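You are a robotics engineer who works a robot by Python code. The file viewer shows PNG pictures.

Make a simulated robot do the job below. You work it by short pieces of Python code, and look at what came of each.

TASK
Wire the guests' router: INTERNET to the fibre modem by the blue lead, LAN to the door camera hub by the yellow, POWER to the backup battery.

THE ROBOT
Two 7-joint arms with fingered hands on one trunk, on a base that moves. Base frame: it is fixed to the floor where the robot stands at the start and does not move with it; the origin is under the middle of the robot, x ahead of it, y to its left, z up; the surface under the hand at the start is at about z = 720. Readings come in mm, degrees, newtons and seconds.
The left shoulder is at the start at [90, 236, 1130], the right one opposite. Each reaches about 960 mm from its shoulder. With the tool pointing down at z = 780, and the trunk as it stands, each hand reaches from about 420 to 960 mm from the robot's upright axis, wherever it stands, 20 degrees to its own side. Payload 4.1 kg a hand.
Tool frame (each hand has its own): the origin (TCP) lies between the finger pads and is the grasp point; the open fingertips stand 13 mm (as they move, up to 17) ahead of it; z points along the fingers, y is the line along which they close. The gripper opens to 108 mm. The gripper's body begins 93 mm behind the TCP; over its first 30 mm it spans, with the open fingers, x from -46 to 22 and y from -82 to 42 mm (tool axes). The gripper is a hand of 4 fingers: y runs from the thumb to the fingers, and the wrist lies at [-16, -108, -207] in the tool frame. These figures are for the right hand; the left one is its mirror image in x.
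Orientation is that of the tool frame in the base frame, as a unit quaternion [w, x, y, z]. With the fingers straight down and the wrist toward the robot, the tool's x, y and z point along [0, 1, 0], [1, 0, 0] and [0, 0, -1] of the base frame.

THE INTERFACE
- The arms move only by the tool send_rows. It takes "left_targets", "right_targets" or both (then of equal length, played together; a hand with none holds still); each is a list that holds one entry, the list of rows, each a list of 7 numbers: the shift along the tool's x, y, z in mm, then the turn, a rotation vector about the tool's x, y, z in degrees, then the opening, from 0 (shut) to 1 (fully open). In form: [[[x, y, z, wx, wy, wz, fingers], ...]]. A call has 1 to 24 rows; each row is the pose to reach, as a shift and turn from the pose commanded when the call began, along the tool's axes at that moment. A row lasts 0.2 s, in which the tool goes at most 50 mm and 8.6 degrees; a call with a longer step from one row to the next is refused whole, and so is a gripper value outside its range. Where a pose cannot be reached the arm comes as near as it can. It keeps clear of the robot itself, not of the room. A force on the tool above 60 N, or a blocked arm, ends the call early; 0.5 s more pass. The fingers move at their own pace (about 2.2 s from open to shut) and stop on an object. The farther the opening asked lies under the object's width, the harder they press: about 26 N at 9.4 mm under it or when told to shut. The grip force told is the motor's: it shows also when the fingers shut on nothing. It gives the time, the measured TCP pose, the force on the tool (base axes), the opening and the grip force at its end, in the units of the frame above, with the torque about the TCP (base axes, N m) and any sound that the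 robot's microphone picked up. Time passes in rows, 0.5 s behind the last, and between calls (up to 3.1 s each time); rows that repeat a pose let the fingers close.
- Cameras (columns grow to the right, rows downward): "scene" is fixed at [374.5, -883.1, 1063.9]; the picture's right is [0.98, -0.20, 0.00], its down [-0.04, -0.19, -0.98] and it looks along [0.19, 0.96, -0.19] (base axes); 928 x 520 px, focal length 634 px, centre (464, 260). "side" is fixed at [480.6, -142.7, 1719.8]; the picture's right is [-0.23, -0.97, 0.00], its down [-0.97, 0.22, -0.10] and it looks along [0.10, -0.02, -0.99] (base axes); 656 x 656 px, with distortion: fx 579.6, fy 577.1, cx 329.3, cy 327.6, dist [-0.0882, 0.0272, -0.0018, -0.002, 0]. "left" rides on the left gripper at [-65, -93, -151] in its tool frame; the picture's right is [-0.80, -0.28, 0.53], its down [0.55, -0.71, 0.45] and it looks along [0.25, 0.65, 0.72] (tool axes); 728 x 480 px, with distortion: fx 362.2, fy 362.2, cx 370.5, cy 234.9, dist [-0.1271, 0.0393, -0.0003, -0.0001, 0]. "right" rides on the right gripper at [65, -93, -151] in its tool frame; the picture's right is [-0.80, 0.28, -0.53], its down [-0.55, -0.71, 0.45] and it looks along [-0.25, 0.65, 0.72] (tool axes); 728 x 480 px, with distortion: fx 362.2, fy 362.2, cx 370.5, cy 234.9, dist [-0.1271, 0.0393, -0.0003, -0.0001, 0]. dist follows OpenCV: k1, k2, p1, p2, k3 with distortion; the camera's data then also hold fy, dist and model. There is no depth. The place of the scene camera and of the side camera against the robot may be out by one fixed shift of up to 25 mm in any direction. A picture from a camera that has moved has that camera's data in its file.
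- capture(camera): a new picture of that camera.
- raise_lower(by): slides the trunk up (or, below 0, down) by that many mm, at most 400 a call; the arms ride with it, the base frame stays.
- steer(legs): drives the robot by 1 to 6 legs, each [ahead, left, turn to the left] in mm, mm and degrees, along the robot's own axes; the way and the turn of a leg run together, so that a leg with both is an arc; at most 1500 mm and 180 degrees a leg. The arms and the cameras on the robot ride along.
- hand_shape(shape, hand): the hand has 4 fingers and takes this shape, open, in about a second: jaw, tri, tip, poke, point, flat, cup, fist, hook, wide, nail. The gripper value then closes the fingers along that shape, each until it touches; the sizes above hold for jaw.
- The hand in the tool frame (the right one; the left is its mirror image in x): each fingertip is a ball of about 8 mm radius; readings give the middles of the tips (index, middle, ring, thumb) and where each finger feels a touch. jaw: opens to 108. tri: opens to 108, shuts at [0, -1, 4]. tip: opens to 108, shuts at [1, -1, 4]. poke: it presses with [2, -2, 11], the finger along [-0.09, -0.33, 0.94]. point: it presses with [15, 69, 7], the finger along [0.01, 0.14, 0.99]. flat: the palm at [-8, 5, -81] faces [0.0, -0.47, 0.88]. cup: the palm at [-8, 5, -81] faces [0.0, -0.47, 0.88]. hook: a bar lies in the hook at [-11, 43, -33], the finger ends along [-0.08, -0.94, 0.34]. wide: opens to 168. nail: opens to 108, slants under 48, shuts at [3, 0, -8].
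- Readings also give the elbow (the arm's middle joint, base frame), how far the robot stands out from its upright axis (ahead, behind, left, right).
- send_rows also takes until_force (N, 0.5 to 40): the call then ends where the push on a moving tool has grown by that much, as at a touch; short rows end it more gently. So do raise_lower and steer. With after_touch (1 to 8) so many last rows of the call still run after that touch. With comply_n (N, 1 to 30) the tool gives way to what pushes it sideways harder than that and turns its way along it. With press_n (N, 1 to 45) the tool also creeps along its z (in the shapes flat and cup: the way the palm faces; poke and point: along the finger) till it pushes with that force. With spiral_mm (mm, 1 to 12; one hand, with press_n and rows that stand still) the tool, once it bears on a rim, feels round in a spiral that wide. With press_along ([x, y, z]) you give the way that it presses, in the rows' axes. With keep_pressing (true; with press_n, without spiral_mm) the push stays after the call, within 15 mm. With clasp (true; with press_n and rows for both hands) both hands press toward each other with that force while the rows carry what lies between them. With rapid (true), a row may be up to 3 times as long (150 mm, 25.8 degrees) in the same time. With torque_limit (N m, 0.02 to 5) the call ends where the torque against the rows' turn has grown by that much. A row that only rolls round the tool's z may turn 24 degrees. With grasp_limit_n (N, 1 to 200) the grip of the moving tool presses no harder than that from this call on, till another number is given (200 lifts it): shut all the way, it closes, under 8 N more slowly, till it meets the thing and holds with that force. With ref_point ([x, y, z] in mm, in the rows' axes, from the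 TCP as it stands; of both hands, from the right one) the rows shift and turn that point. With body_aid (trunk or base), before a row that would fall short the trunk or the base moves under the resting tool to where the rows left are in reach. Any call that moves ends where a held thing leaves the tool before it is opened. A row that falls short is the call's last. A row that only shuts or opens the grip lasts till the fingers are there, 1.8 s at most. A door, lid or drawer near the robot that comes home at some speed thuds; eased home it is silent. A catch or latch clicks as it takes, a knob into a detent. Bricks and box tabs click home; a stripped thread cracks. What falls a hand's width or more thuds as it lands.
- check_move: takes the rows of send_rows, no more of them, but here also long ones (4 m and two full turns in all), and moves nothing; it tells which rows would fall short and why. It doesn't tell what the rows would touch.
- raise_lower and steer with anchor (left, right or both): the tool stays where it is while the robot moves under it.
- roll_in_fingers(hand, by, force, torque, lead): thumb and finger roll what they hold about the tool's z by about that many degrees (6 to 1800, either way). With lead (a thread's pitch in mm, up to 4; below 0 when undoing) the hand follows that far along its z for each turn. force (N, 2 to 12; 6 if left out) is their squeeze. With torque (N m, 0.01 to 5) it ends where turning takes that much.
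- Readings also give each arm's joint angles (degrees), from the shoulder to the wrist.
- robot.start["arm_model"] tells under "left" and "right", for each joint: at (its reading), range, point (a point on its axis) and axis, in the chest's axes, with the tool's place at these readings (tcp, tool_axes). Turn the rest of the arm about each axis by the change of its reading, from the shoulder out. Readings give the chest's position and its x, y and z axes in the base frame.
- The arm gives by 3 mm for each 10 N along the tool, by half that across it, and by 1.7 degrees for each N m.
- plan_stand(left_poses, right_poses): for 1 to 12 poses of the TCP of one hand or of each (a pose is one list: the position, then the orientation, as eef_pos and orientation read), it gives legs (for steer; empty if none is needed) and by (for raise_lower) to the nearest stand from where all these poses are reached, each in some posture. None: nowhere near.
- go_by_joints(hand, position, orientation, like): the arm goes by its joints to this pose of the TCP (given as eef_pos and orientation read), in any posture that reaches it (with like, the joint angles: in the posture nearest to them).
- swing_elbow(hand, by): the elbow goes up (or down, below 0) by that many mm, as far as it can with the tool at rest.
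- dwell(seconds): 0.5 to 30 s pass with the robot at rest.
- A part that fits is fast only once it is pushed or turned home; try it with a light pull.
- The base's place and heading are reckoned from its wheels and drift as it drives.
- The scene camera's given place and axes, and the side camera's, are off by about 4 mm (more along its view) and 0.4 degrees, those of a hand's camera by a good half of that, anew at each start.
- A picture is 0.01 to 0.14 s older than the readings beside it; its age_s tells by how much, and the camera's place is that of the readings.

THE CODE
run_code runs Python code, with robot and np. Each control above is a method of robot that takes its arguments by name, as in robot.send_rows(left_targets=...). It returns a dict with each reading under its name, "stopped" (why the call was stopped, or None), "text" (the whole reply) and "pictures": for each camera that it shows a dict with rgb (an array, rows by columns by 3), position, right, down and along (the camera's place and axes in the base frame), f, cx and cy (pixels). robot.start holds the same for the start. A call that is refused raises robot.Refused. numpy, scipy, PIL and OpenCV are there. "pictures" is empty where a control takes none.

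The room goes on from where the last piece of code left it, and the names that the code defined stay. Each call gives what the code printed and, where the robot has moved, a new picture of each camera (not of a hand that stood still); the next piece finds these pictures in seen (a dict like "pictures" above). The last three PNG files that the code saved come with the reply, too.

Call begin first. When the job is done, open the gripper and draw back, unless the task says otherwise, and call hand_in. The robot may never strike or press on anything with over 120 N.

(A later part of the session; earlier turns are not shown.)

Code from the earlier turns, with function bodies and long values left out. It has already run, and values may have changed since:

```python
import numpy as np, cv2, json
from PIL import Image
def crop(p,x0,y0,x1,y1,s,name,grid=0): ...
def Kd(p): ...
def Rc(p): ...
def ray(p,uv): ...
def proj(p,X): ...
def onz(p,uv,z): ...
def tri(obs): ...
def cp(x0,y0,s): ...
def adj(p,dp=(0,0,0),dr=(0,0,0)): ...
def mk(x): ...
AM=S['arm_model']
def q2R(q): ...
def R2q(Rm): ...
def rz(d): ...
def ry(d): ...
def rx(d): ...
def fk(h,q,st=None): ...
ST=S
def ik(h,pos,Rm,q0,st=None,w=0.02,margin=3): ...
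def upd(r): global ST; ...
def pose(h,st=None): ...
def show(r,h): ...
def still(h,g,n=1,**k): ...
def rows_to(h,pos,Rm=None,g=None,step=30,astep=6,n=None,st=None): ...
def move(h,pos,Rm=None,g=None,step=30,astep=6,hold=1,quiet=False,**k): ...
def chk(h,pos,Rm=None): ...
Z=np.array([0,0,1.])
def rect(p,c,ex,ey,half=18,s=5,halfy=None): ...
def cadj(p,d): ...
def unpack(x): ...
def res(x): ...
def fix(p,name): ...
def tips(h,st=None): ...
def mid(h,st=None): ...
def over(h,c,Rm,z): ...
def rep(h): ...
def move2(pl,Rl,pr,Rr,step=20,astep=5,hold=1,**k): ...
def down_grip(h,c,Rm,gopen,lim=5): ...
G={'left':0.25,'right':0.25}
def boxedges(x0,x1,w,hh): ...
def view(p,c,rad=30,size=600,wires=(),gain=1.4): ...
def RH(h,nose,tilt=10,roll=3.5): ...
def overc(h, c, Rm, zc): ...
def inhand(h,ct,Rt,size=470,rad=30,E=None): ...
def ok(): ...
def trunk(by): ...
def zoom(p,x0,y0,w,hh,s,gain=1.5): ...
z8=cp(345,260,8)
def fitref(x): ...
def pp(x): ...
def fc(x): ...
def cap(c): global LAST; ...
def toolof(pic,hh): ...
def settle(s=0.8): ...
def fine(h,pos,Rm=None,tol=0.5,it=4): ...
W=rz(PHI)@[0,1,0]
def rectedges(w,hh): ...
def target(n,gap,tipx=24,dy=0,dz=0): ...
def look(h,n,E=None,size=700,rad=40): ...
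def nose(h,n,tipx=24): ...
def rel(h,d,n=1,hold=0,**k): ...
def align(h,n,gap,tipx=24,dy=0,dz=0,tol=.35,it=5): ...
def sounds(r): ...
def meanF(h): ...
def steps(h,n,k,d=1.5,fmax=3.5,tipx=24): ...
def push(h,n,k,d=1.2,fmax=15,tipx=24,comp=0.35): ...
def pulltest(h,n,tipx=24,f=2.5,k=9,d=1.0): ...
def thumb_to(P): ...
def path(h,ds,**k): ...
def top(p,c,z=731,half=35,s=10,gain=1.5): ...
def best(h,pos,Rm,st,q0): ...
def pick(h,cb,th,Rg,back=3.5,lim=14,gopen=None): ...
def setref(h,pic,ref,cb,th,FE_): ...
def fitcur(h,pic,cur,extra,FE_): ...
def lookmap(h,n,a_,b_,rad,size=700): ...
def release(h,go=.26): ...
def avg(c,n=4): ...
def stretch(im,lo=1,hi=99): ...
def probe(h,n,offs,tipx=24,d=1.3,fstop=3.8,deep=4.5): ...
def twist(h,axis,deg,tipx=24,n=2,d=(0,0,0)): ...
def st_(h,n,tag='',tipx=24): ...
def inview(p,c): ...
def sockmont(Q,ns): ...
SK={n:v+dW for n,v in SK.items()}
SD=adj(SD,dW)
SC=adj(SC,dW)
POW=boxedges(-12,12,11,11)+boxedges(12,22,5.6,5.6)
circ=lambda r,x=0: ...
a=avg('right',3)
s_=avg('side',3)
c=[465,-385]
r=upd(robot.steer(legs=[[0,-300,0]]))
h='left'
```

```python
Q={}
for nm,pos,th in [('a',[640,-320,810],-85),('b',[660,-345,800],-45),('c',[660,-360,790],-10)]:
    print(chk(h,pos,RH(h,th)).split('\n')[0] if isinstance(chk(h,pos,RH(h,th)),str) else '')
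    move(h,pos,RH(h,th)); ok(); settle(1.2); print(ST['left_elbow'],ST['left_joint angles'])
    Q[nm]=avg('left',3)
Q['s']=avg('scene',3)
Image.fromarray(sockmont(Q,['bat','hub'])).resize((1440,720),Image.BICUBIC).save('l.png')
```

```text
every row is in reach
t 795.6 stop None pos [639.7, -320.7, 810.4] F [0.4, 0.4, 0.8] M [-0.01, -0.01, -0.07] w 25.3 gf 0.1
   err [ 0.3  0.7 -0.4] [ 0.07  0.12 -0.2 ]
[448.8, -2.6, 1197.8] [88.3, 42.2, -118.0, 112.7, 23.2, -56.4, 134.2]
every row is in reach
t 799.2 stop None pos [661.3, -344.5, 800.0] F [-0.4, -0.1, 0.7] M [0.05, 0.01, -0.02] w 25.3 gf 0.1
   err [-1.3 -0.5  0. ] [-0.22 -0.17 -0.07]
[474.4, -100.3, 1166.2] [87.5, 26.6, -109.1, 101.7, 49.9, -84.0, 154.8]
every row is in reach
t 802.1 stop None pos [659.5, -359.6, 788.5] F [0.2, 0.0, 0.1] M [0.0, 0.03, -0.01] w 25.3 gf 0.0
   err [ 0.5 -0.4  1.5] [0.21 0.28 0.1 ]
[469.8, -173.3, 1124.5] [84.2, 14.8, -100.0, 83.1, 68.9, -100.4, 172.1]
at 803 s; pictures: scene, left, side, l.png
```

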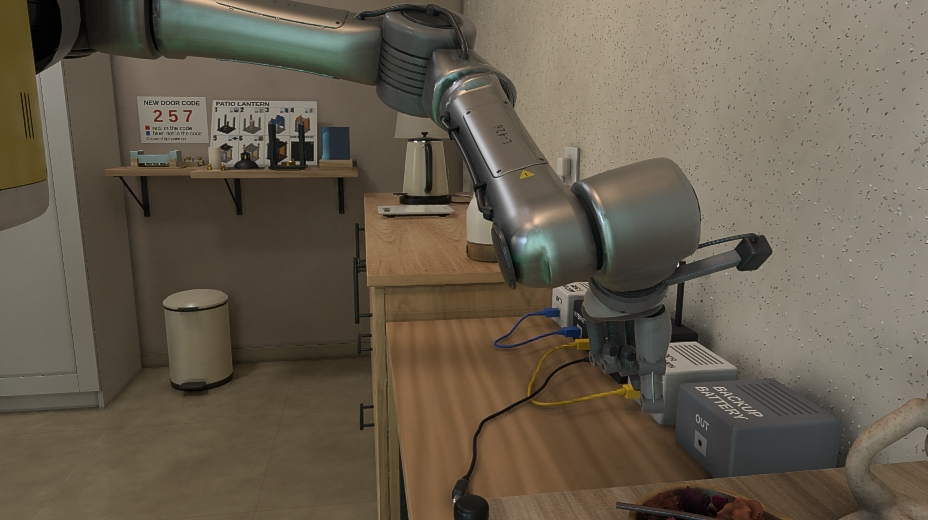

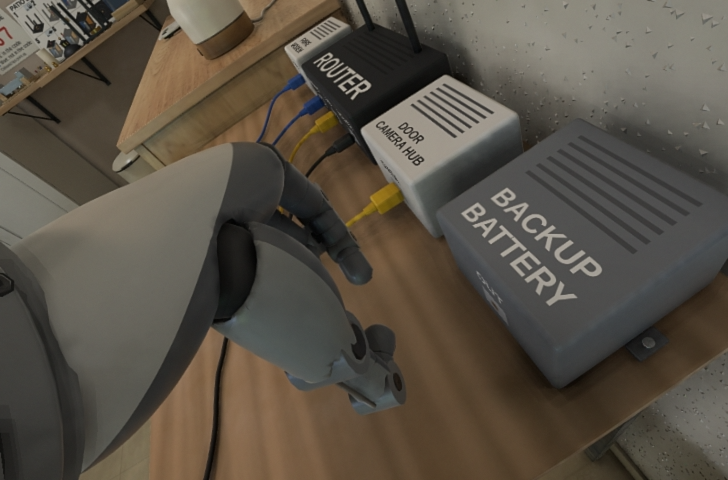

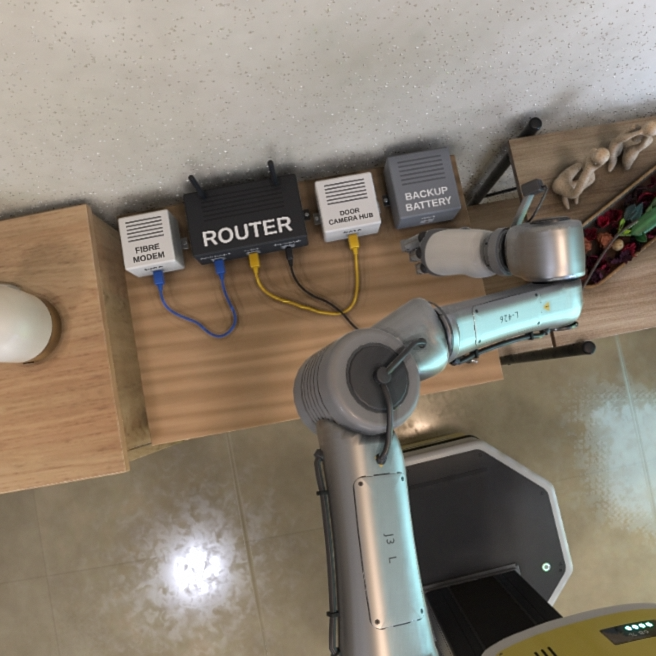

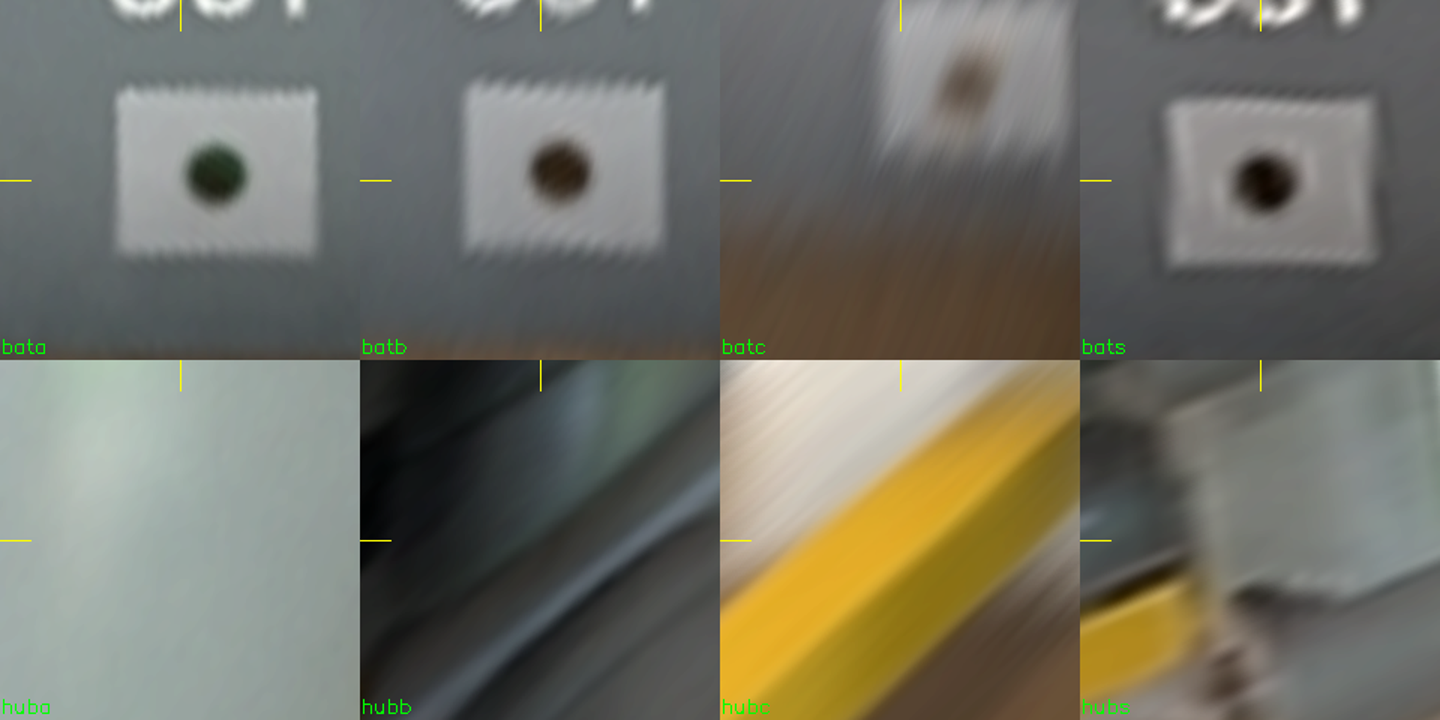

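```python
print(AM['left']['range']); print(SD,SC)
def ptof(n,X,Y,sc=9,c0=180): return SK[n]-W*(X-c0)/sc-Z*(Y-c0)/sc
obs={'a':ptof('bat',216,173),'b':ptof('bat',200,173),'c':ptof('bat',247,85)}
def raytri(L):
    A=np.zeros((3,3)); b=np.zeros(3)
    for o,q in L:
        o=np.array(o); d=q-o; d/=np.linalg.norm(d); M=np.eye(3)-np.outer(d,d); A+=M; b+=M@o
    X=np.linalg.solve(A,b); res=[]
    for o,q in L:
        o=np.array(o); d=q-o; d/=np.linalg.norm(d); res.append((np.eye(3)-np.outer(d,d))@(X-o))
    return X,np.array(res)
X,res=raytri([(Q[k]['position'],obs[k]) for k in obs]); print(X,X-SK['bat'],res)
```

```text
[[-66.0, 170.0], [-23.0, 147.0], [-147.0, 147.0], [2.0, 144.0], [-164.0, 164.0], [-115.0, 115.0], [-172.0, 172.0]]
{'position': array([ 478.04, -153.02, 1702.72]), 'right': array([-0.22, -0.97, -0.01]), 'down': array([-0.97,  0.22, -0.1 ]), 'along': array([ 0.1 , -0.02, -0.99]), 'f': 579.6, 'cx': 329.3, 'cy': 327.6, 'fy': 577.1, 'dist': array([-0.09,  0.03, -0.  , -0.  ,  0.  ]), 'model': 'radial', 'age_s': 0.126, 'rgb': array([[[183, 172, 156],
        [182, 172, 156],
        [181, 171, 155],
        ...,
        [219, 218, 223],
        [218, 218, 223],
        [218, 219, 224]],

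       [[180, 171, 155],
        [181, 171, 156],
        [181, 171, 156],
        ...,
        [220, 219, 223],
        [220, 219, 224],
        [219, 219, 225]],

       [[179, 170, 154],
        [180, 171, 155],
        [179, 169, 154],
        ...,
        [219, 218, 222],
        [220, 219, 224],
        [221, 221, 226]],

       ...,

       [[136, 123, 101],
        [134, 121,  99],
        [134, 121,  99],
        ...,
        [207, 190, 175],
        [196, 182, 172],
        [188, 176, 171]],

       [[135, 122, 100],
        [136, 123, 101],
        [134, 121,  98],
        ...,
        [196, 182, 172],
        [187, 176, 172],
        [179, 171, 173]],

       [[135, 122, 100],
        [134, 121,  98],
        [135, 122,  99],
        ...,
        [186, 175, 168],
        [178, 169, 170],
        [176, 170, 176]]], shape=(656, 656, 3), dtype=uint8)} {'position': array([ 372.37, -894.15, 1043.94]), 'right': array([ 0.98, -0.2 ,  0.  ]), 'down': array([-0.04, -0.19, -0.98]), 'along': array([ 0.19,  0.96, -0.2 ]), 'f': 634.5, 'cx': 464.0, 'cy': 260.0, 'age_s': 0.092, 'rgb': array([[[ 71,  76,  72],
        [ 71,  76,  72],
        [ 71,  76,  70],
        ...,
        [157, 148, 135],
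        [157, 147, 135],
        [155, 146, 133]],

       [[ 67,  72,  68],
        [ 66,  71,  67],
        [ 67,  72,  67],
        ...,
        [156, 147, 135],
        [157, 148, 135],
        [157, 148, 135]],

       [[ 66,  71,  67],
        [ 67,  72,  67],
        [ 66,  71,  65],
        ...,
        [156, 148, 135],
        [155, 147, 134],
        [155, 147, 134]],

       ...,

       [[ 21,  17,  12],
        [ 18,  15,  10],
        [ 16,  15,  10],
        ...,
        [123, 111,  93],
        [124, 111,  93],
        [124, 112,  94]],

       [[ 21,  17,  12],
        [ 18,  15,  10],
        [ 18,  16,  11],
        ...,
        [121, 110,  93],
        [121, 110,  92],
        [122, 110,  93]],

       [[ 22,  16,  13],
        [ 18,  13,   9],
        [ 18,  16,  11],
        ...,
        [122, 112,  96],
        [122, 112,  96],
        [122, 111,  96]]], shape=(520, 928, 3), dtype=uint8)}
[ 716.05 -375.23  744.34] [ 0.59 -3.02  0.54] [[ 0.37  1.    0.25]
 [ 0.58 -0.87 -0.02]
 [-0.95 -0.12 -0.23]]
at 803 s; pictures: none, as the robot has not moved
```

```python
r=upd(robot.swing_elbow(hand='left',by=-80)); print(r['stopped'],ST['left_elbow'],ST['left_joint angles'])
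def holept(p,c):
    im=rect(p,c,-W,-Z,half=8,s=10).astype(float).mean(2); im=cv2.GaussianBlur(im,(0,0),3)
    yy,xx=np.mgrid[:im.shape[0],:im.shape[1]]
    k=np.unravel_index(np.argmin(cv2.GaussianBlur(im,(0,0),12)+((xx-80)**2+(yy-80)**2)*.002),im.shape)
    rr=np.hypot(xx-k[1],yy-k[0]); bg=np.median(im[(rr>45)&(rr<60)]); lo=im[rr<15].mean()
    w=np.clip((bg-im)/(bg-lo)-.3,0,.4)*(rr<48)
    return c-W*((w*xx).sum()/w.sum()/10-8)-Z*((w*yy).sum()/w.sum()/10-8)
L=[(Q[k]['position'],holept(Q[k],X)) for k in 'ab']; QQ=[Q['a'],Q['b']]
for pos,th in [([650,-350,795],-30),([655,-335,790],-55),([650,-345,785],-70),([645,-350,790],-85),([640,-365,790],-100),([620,-370,785],-105)]:
    move(h,pos,RH(h,th),quiet=True); ok(); settle(1.2); p=avg('left',2); QQ.append(p); L.append((p['position'],holept(p,X)))
    print(ST['left_elbow'],ST['left_joint angles'])
X2,res=raytri(L); print(X2,X2-SK['bat']); print(res)
SKold=dict(SK); SK['t']=X2
Image.fromarray(sockmont(dict(zip('abcdefgh',QQ)),['t'])).save('l.png'); del SK['t']
```

```text
None [449.5, -155.6, 1050.7] [71.9, 13.8, -84.5, 80.8, 52.3, -112.2, 164.0]
[455.9, -105.0, 1066.4] [72.0, 21.6, -89.3, 95.1, 44.6, -106.1, 154.0]
[452.4, -42.3, 1087.9] [73.2, 31.7, -96.4, 104.2, 33.6, -87.9, 138.8]
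[446.8, -21.0, 1097.5] [73.7, 35.5, -99.7, 106.7, 27.4, -76.3, 130.4]
[443.4, -3.8, 1113.2] [74.9, 38.8, -101.9, 108.1, 24.0, -64.5, 120.4]
[440.0, 6.4, 1120.0] [76.1, 41.0, -103.8, 107.5, 21.4, -51.2, 111.5]
[438.5, 13.1, 1119.5] [75.4, 41.4, -104.5, 109.0, 19.4, -49.1, 108.9]
[ 714.97 -375.25  746.03] [-0.49 -3.04  2.23]
[[ 0.69  0.89  0.51]
 [ 0.26 -0.34  0.01]
 [-0.4   1.03  0.27]
 [ 0.11  1.26  0.39]
 [ 0.01  0.33  0.07]
 [ 0.39  0.68  0.41]
 [ 1.55  0.28  1.44]
 [-2.62 -4.14 -3.1 ]]
at 819 s; pictures: scene, left, side, l.png
```

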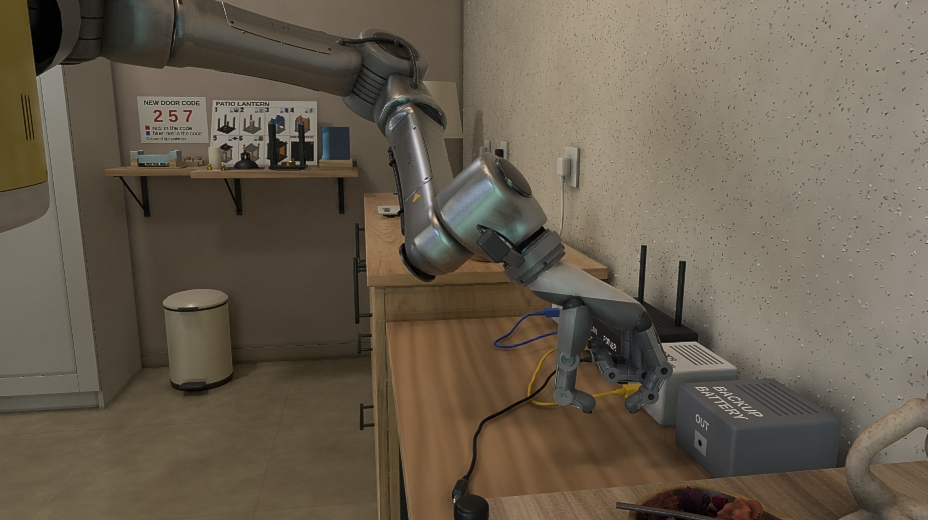

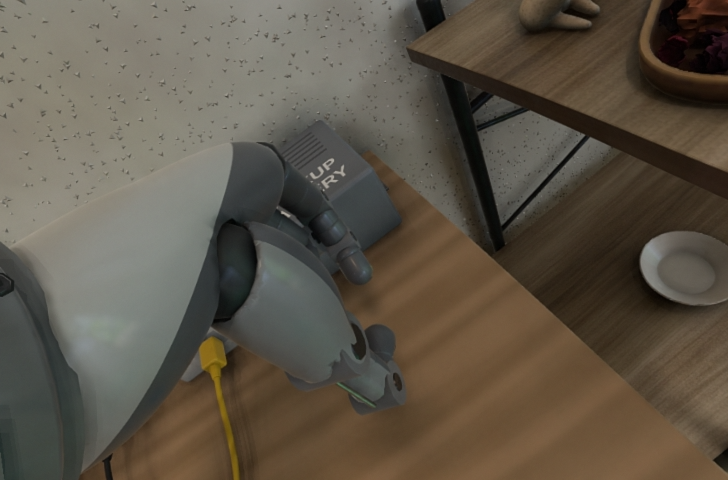

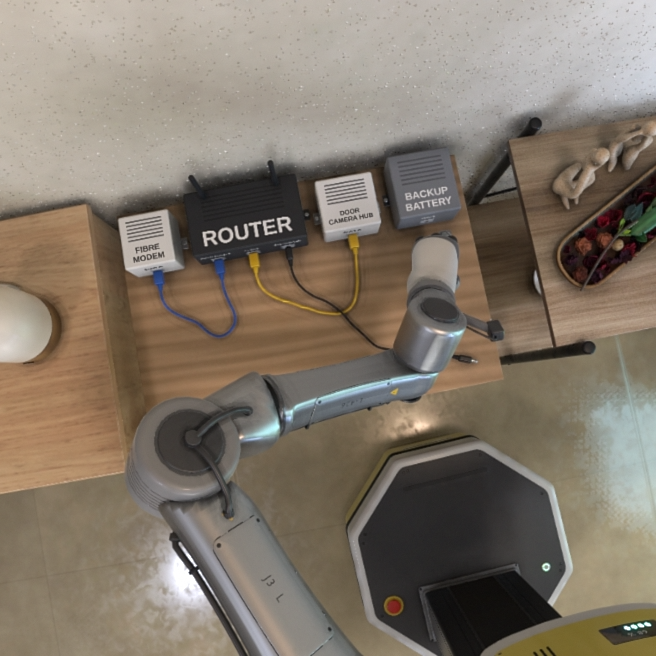

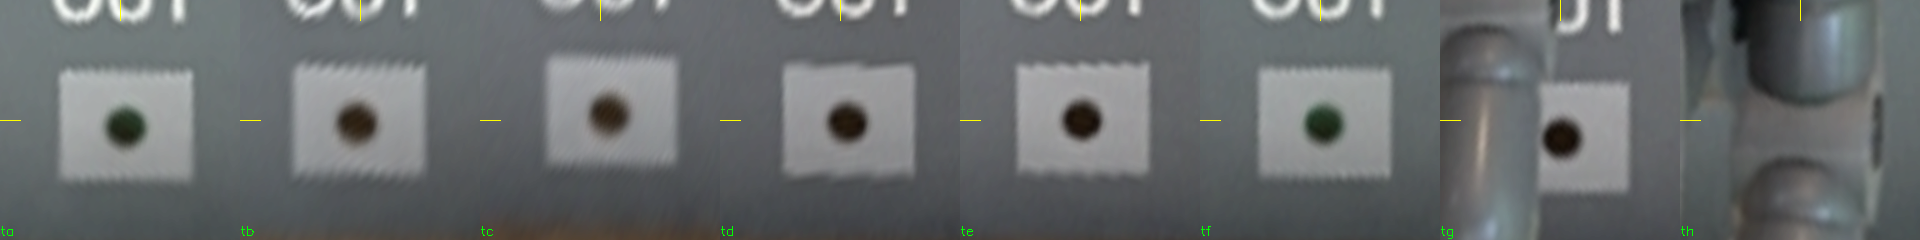

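```python
X2,res=raytri(L[:7]+[(Q['c']['position'],obs['c'])]); print(X2,X2-SK['bat']); print(res)
dW=X2-SK['bat']; dW[2]=0
for k in SK: SK[k]=SK[k]+dW
SK['bat'][2]=(X2[2]+743.8)/2
SD=adj(SD,dW); SC=adj(SC,dW); print(SK)
cb=np.array([471,-378,725.2])+dW; th=-113
Rg=RH(h,th)
G[h]=.22
move(h,[560,-370,800],Rg,quiet=True); ok()
move(h,overc(h,cb-rz(th)@[3.5,0,0],Rg,775),Rg); ok(); settle(1.2); print(ST['left_elbow'],ST['left_joint angles'])
a=avg('left',3)
im,ft=top(a,cb,z=725.2,half=35,s=10); Image.fromarray(im).save('l.png')
```

```text
[ 716.28 -375.32  743.38] [ 0.82 -3.11 -0.42]
[[ 0.2   0.91  0.12]
 [ 0.4  -1.22 -0.22]
 [-0.07 -0.01 -0.04]
 [-0.06  0.59  0.11]
 [-0.4  -0.18 -0.34]
 [-0.14  0.36 -0.08]
 [ 0.93  0.13  0.87]
 [-0.87 -0.57 -0.43]]
{'modem': array([735.66,  89.33, 744.  ]), 'inet': array([731.53, -15.66, 743.8 ]), 'lan': array([729.17, -75.58, 743.8 ]), 'pow': array([ 726.64, -135.46,  743.8 ]), 'hub': array([ 721.82, -245.42,  743.8 ]), 'bat': array([ 716.28, -375.32,  743.59])}
t 821.5 stop None pos [475.0, -379.7, 767.5] F [0.9, -0.2, 0.3] M [-0.01, 0.02, -0.01] w 24.3 gf 0.1
   err [-0.96  1.26 -0.6 ] [0.16 0.09 0.04]
[419.9, 35.9, 1078.8] [68.2, 42.3, -108.8, 126.7, 4.1, -61.1, 112.1]
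at 823 s; pictures: scene, left, side, l.png
```

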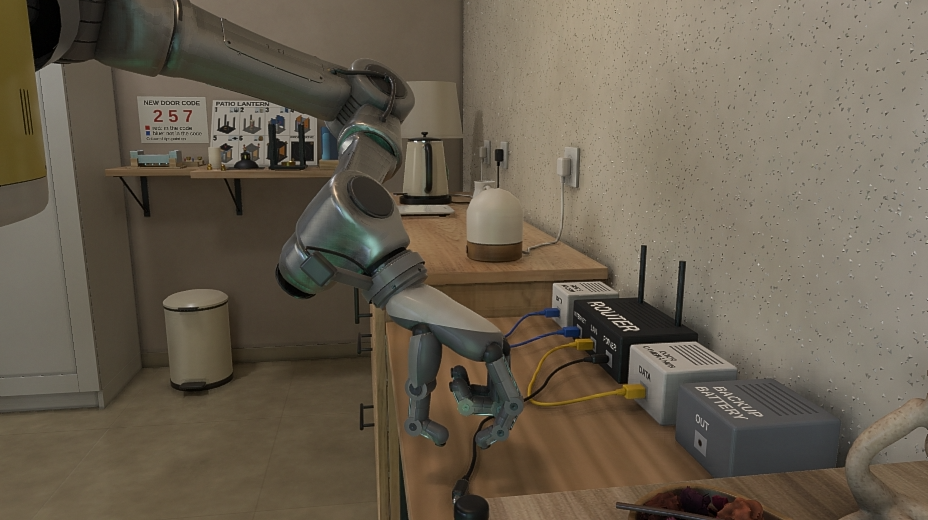

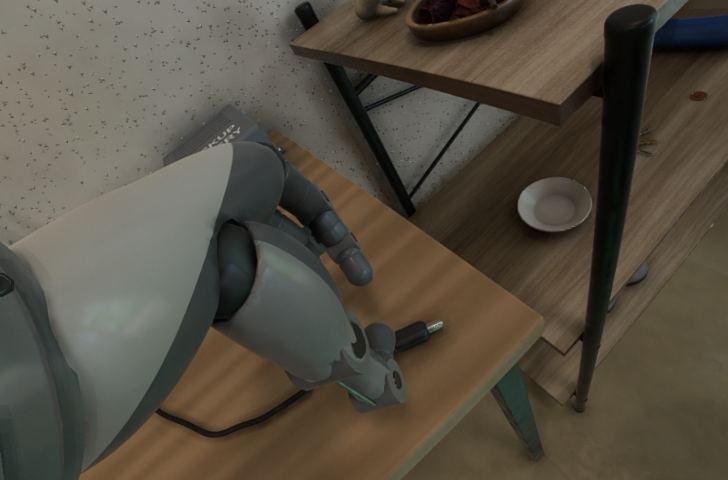

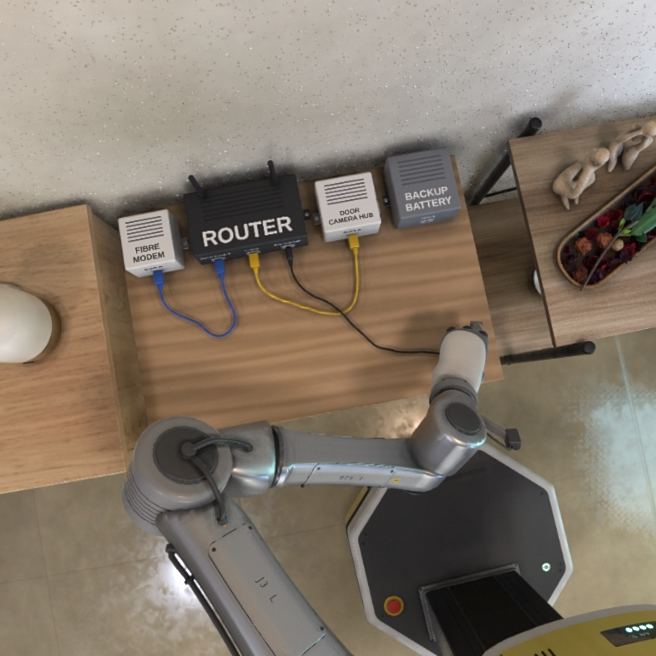

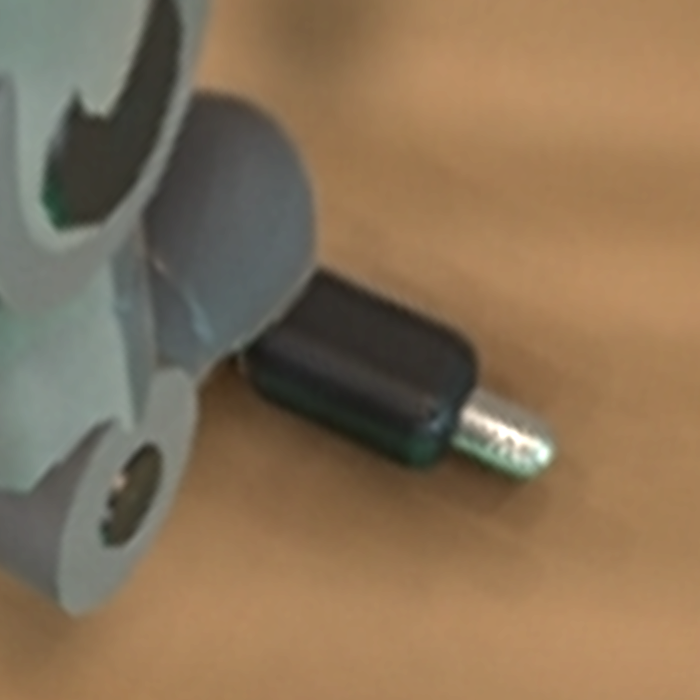

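```python
th=-114; Rg=RH(h,th); cb=np.array([470.5,-381.5,725.2])
move(h,overc(h,cb-rz(th)@[18,-4,0],Rg,752),Rg,step=8); ok(); settle(1.2); a2=avg('left',3)
move(h,overc(h,cb-rz(th)@[3.5,0,0],Rg,748),Rg,step=8); ok(); settle(1.2); a3=avg('left',3)
Image.fromarray(np.hstack([view(p,cb,rad=28,size=520,wires=[(POW,cb,rz(th))],gain=1.6)[0] for p in (a,a2,a3)])).save('l.png')
Image.fromarray(np.hstack([top(p,cb,z=725.2,half=30,s=10)[0] for p in (a2,a3)])).save('m.png')
```

```text
t 823.7 stop None pos [480.2, -366.1, 744.1] F [-0.1, -0.3, 0.1] M [-0.01, 0.0, 0.02] w 24.3 gf 0.1
   err [ 2.12 -1.14 -0.2 ] [ 0.04 -0.03  0.14]
t 825.9 stop None pos [473.2, -380.7, 740.4] F [-0.2, 0.3, -1.2] M [0.03, 0.02, 0.01] w 24.3 gf 0.0
   err [-0.43  1.84 -0.5 ] [ 0.04 -0.03  0.14]
at 827 s; pictures: scene, left, side, l.png, m.png
```

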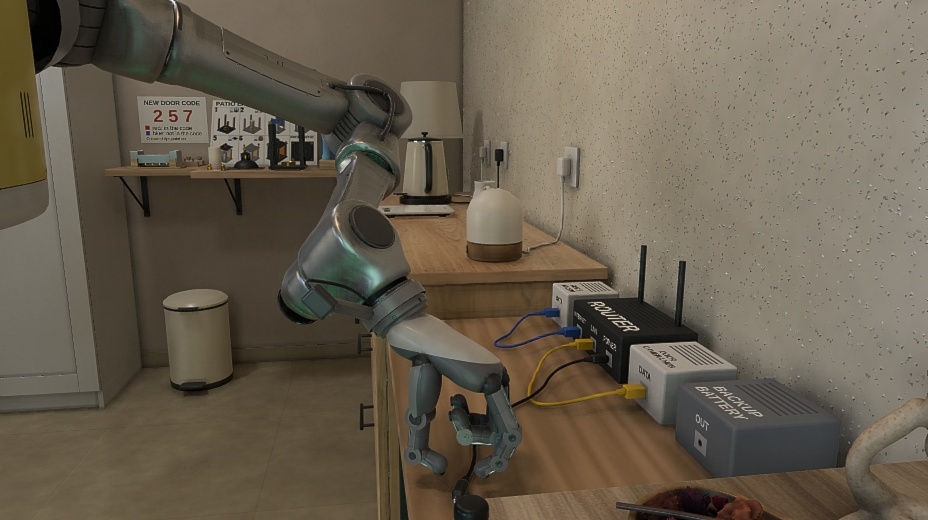

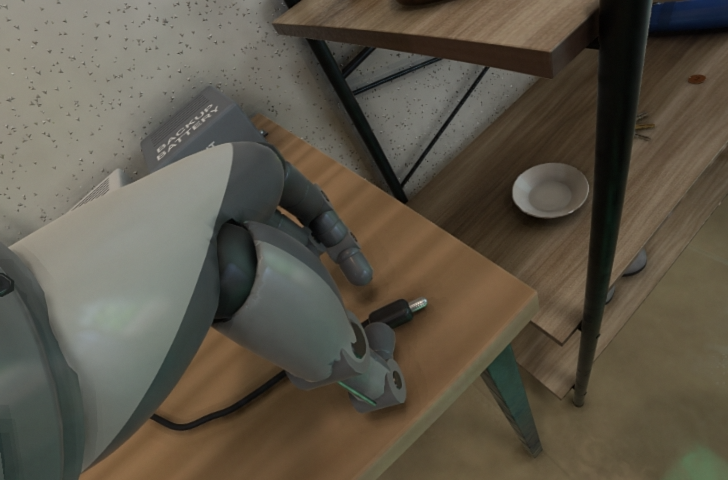

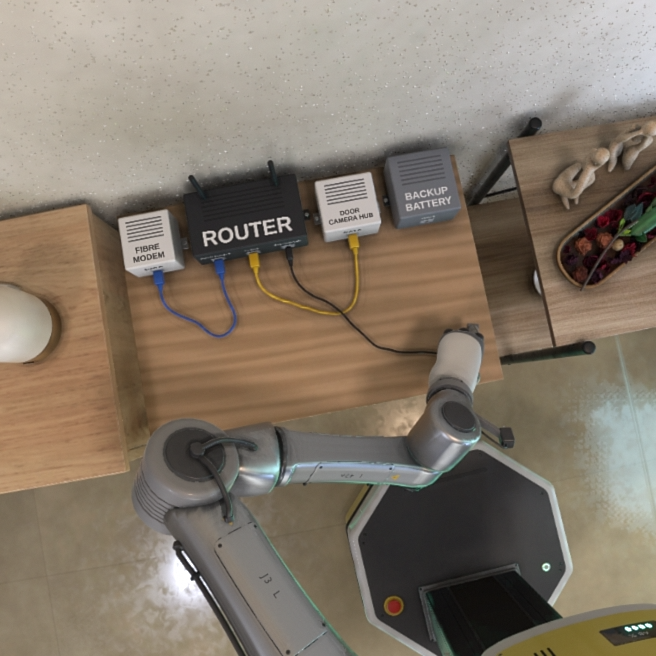

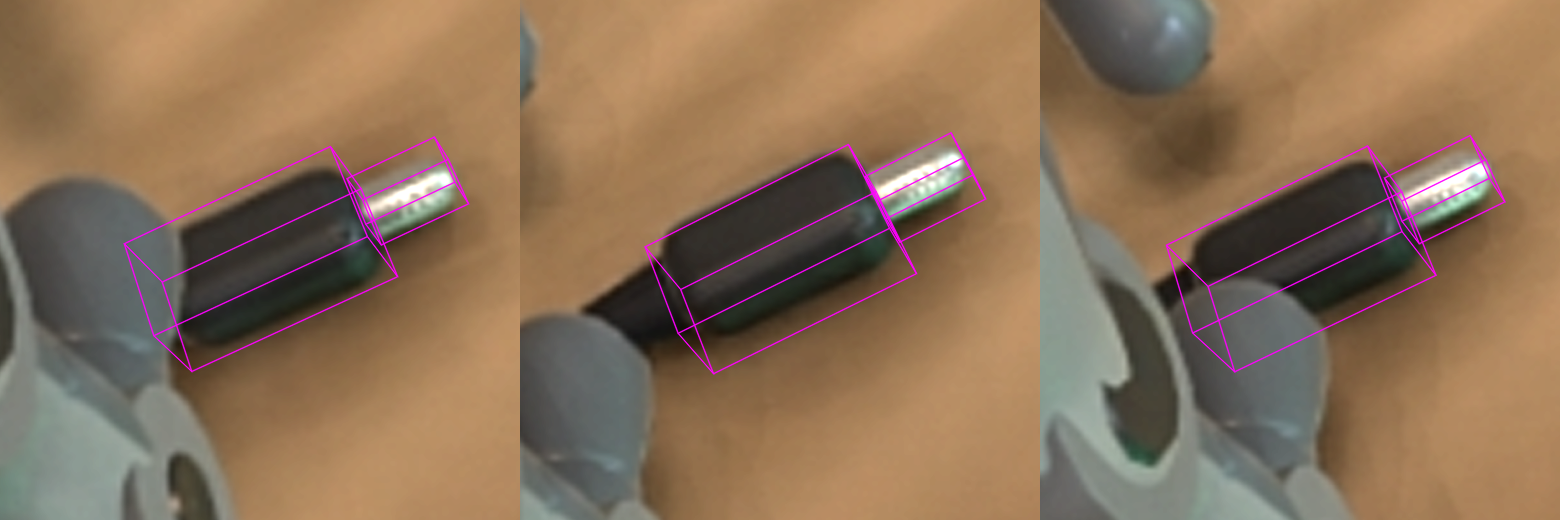

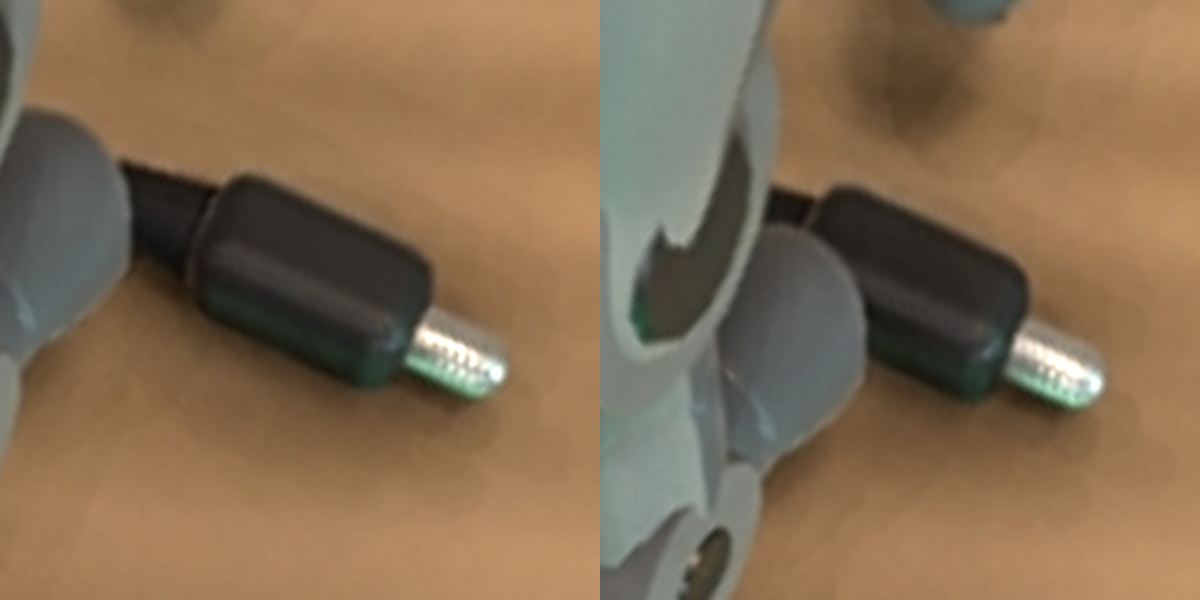

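```python
th=-115; Rg=RH(h,th); cb=np.array([471.0,-381.6,725.2])
pick(h,cb,th,Rg,back=3.0); settle(.8)
pl0=avg('left',3); print(pl0['position'])
Image.fromarray(view(pl0,cb,rad=28,size=700,wires=[(POW,cb,rz(th))],gain=1.6)[0]).save('l.png')
zz=zoom(pl0,345,260,88,66,8,1.8)
(zz if isinstance(zz,Image.Image) else Image.fromarray(zz)).save('m.png')
```

```text
t 831.5 stop None pos [472.8, -381.1, 719.8] F [-1.3, 0.9, 4.1] M [0.03, 0.04, -0.01] w 24.6 gf 0.2
   tips [-2.4, 19.7, -7.2] [0.2, -19.7, -9.1] touch [None, None, None, [4.2, -14.7, -0.7]] []
[[ 489.77 -390.31  728.35]
 [ 455.32 -370.93  727.66]]
t 835.1 stop None pos [474.1, -381.5, 719.7] F [-0.7, -0.7, 2.9] M [-0.01, 0.0, -0.01] w 9.5 gf 5.3
   tips [-3.1, 11.0, -7.8] [-0.6, -13.0, -8.6] touch [[-1.6, 5.8, -6.7], None, None, [-0.9, -8.1, -6.2]] []
[[ 482.88 -387.52  728.54]
 [ 462.29 -374.94  727.51]]
t 836.8 stop None pos [474.0, -381.4, 719.6] F [-1.3, 0.6, 2.4] M [0.02, 0.06, 0.0] w 8.6 gf 13.7
   tips [-3.8, 9.7, -8.0] [-2.2, -12.7, -10.5] touch [[-2.4, 5.2, -8.1], None, None, [-0.3, -7.3, -6.2]] []
[[ 481.31 -387.45  728.69]
 [ 461.82 -376.04  729.57]]
[ 364.79 -373.1   872.86]
at 838 s; pictures: scene, left, side, l.png, m.png
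```

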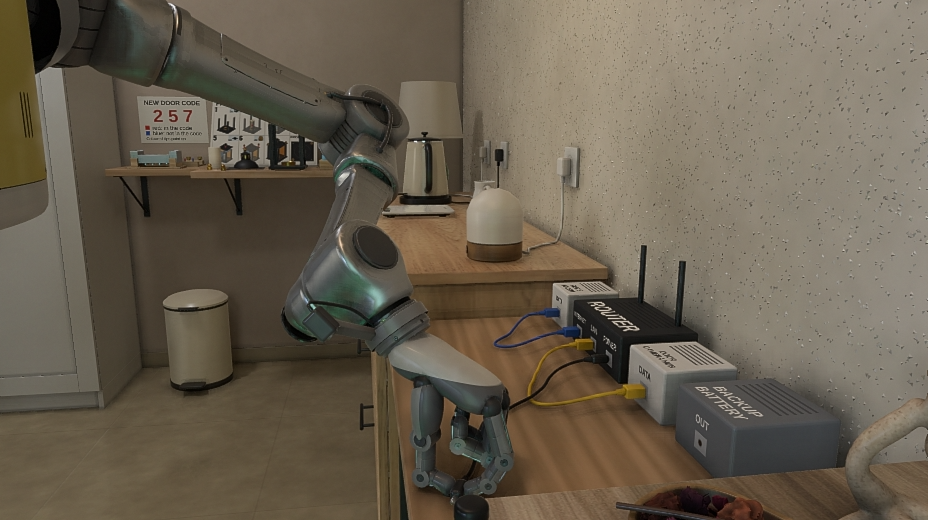

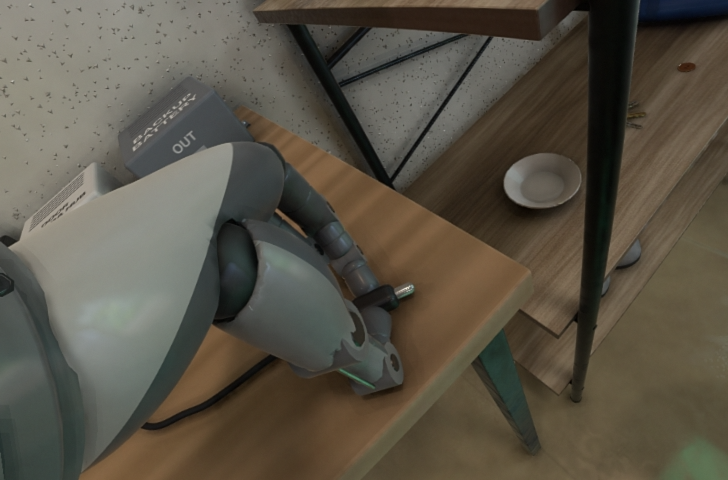

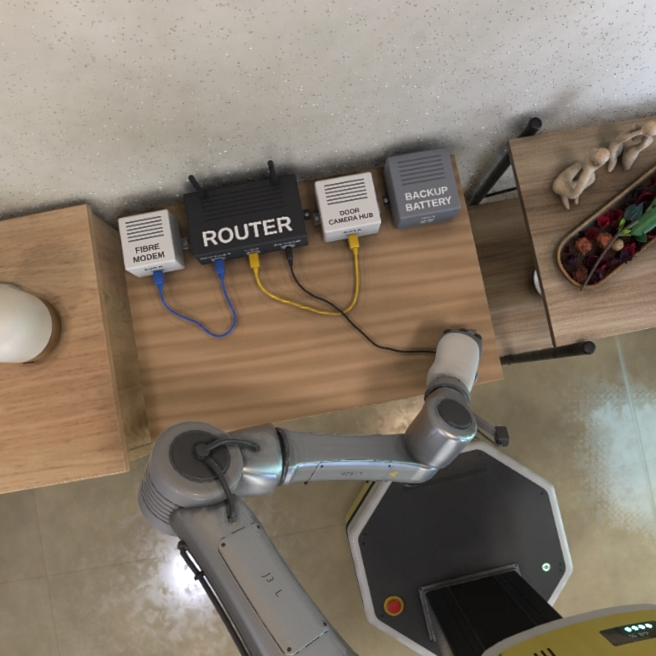

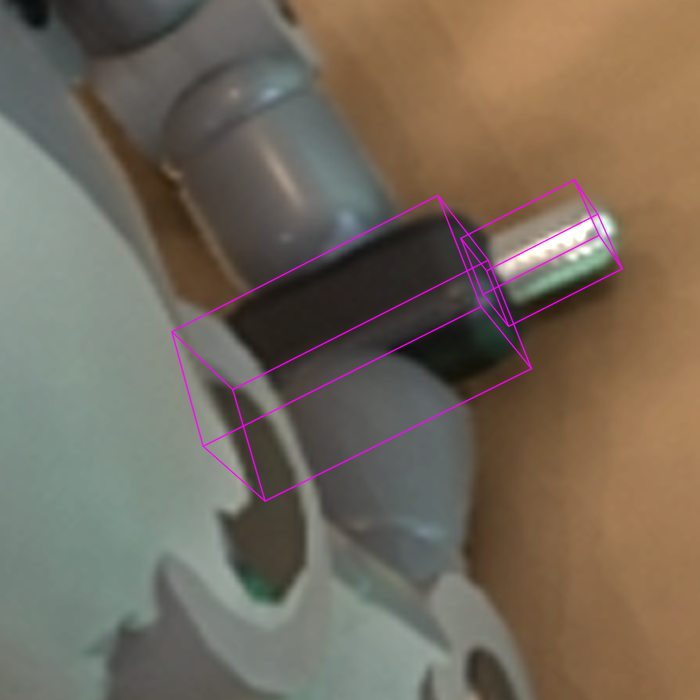

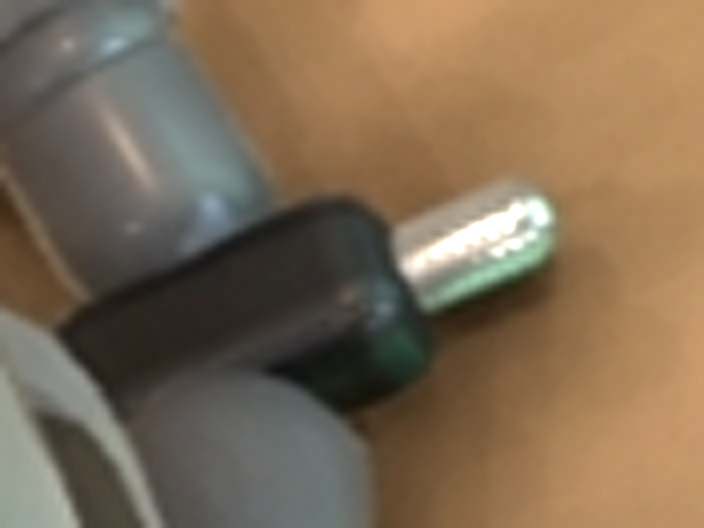

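```python
FPL={'T':[19.2,0,0],'B':[12,0,0],'P1':[8,4.2,4.8],'P2':[-8,4.2,4.8]}
ref={'T':z8(512,230),'B':z8(412,270),'P1':z8(305,203),'P2':z8(85,308)}
for k in ref: print(k,ref[k],proj(pl0,cb+rz(th)@FPL[k]))
ct0,Rt0,bias=setref(h,pl0,ref,cb,th,FPL); ct,Rt=ct0.copy(),Rt0.copy(); print(ct0)
rel(h,Z*7,n=5); rep(h); ok()
still(h,0,5,grasp_limit_n=22); rep(h)
rel(h,Z*12+np.array([4,0,0]),n=4); rep(h); settle(.8)
p1=avg('left',2)
def Z8(p):
    zz=zoom(p,345,260,88,66,8,1.8); return np.array(zz)
Image.fromarray(np.hstack([Z8(pl0),Z8(p1)])).save('m.png')
```

```text
T (408.5, 288.25) [405.82 288.51]
B (396.0, 293.25) [392.82 295.14]
P1 (382.625, 284.875) [379.49 287.69]
P2 (355.125, 298.0) [351.2  302.15]
ref [ 471.13 -383.59 -119.32] [ 0.73 -0.54 -0.12  0.23  0.33  0.4  -1.01 -0.17]
[-3.47 -1.74 -6.11]
t 839.3 stop None pos [475.1, -381.4, 726.5] F [-0.4, -1.0, 0.1] M [0.0, -0.02, 0.04] w 7.8 gf 5.8
   tips [-3.1, 10.8, -7.6] [-0.4, -12.9, -8.8] touch [[-2.6, 6.7, -6.9], None, None, [-1.0, -5.9, -7.9]] []
t 840.8 stop None pos [475.0, -381.6, 726.5] F [0.4, -0.6, 0.3] M [-0.01, 0.01, -0.02] w 7.4 gf 9.7
   tips [-3.1, 10.8, -7.6] [-2.6, -11.7, -9.7] touch [[-3.3, 6.3, -6.9], None, None, [-0.8, -5.3, -7.7]] []
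t 842.1 stop None pos [478.2, -381.9, 737.2] F [0.0, 0.2, 0.2] M [-0.02, 0.01, 0.0] w 7.5 gf 9.4
   tips [-3.1, 10.8, -7.6] [-2.6, -11.7, -9.7] touch [[-3.4, 5.6, -7.5], None, None, [-0.8, -5.7, -7.5]] []
at 843 s; pictures: scene, left, side, m.png
```

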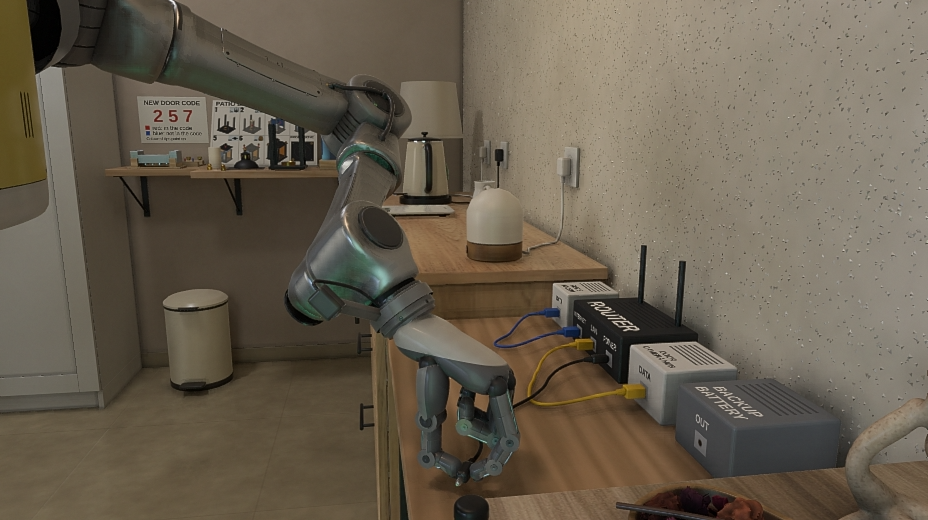

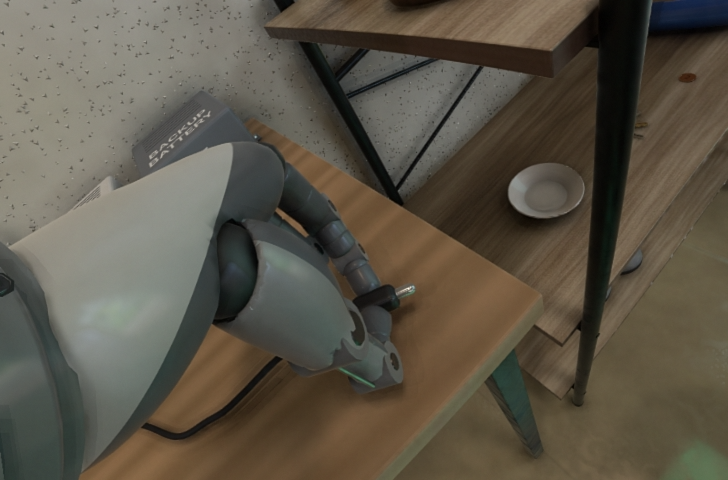

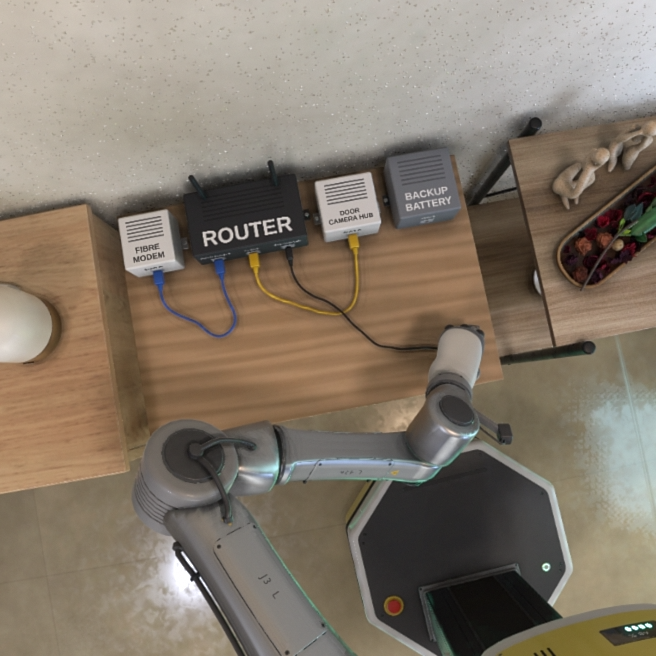

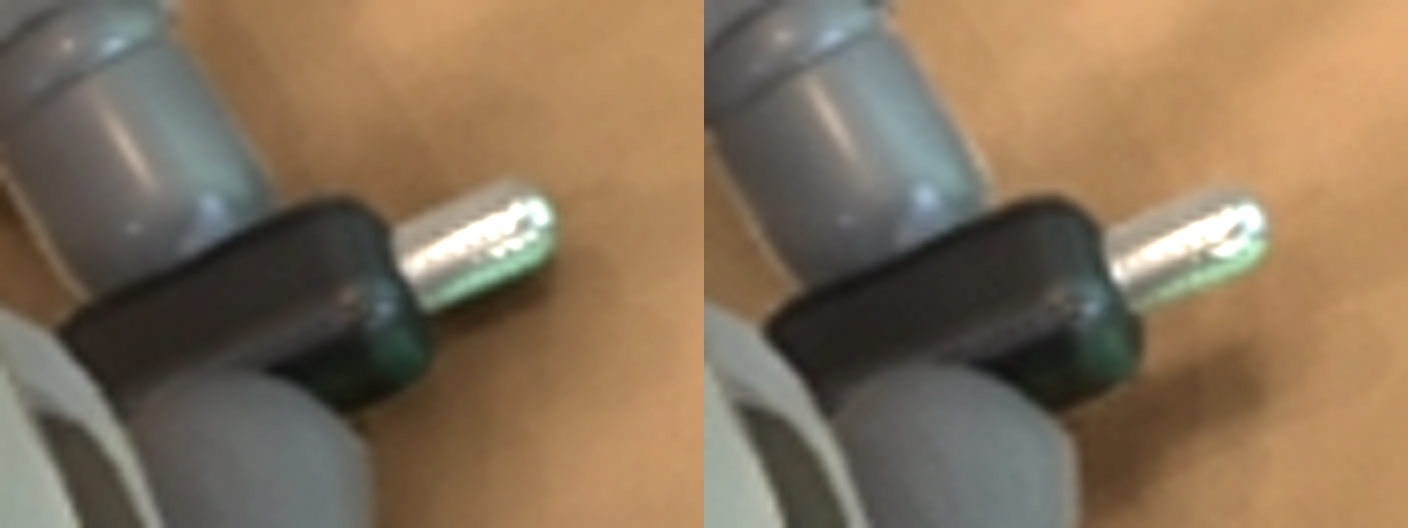

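```python
def plugpose(c,thn):
    Rm=rz(thn)@Rt.T; return np.array(c,float)-Rm@ct,Rm
for c,t_ in [([490,-376,752],-105),([525,-372,755],-78),([570,-372,755],-48)]:
    pos,Rm=plugpose(c,t_); move(h,pos,Rm,step=8,astep=4,quiet=True); ok(); rep(h); print(ST['left_elbow'],ST['left_joint angles'])
settle(.6); p2=avg('left',2)
Image.fromarray(np.hstack([Z8(pl0),Z8(p2)])).save('m.png')
pos,Rm=target('bat',36,tipx=22,dz=2); print(chk(h,pos,Rm)); pos,Rm=target('bat',-12,tipx=22); print(chk(h,pos,Rm))
```

```text
t 844.5 stop None pos [491.7, -373.4, 745.6] F [-0.2, -0.7, 0.0] M [-0.01, -0.03, -0.02] w 6.6 gf 9.9
   tips [-3.1, 10.8, -7.6] [-2.6, -11.7, -9.7] touch [[-2.3, 5.7, -7.1], None, None, [-2.1, -5.9, -7.6]] []
[411.9, 24.0, 1043.8] [63.1, 39.1, -105.2, 123.3, 5.5, -70.3, 117.1]
t 846.6 stop None pos [528.1, -369.2, 749.0] F [-0.9, 0.2, 0.2] M [0.0, -0.02, -0.02] w 7.2 gf 10.4
   tips [-3.1, 10.8, -7.6] [-2.6, -11.7, -9.7] touch [[-2.9, 6.3, -6.7], None, None, [-0.7, -6.2, -8.2]] []
[414.8, -17.6, 1014.1] [61.0, 31.8, -97.9, 119.4, 15.0, -91.9, 131.2]
t 848.9 stop None pos [568.9, -368.6, 748.5] F [0.0, 0.7, 0.1] M [-0.03, -0.01, 0.0] w 7.1 gf 10.1
   tips [-3.1, 10.8, -7.6] [-2.6, -11.7, -9.7] touch [[-2.7, 5.8, -7.3], None, None, [-1.1, -5.2, -8.0]] []
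[417.9, -79.6, 980.5] [58.6, 21.5, -87.9, 106.0, 26.1, -109.4, 145.6]
every row is in reach
left fingertips at the last pose, as now bent (base frame): [[657.0, -361.0, 747.0], [636.0, -378.0, 799.0], [617.0, -380.0, 804.0], [656.0, -384.0, 748.0]]
every row is in reach
left fingertips at the last pose, as now bent (base frame): [[705.0, -364.0, 745.0], [684.0, -380.0, 797.0], [665.0, -382.0, 802.0], [704.0, -387.0, 745.0]]
at 849 s; pictures: scene, left, side, m.png
```

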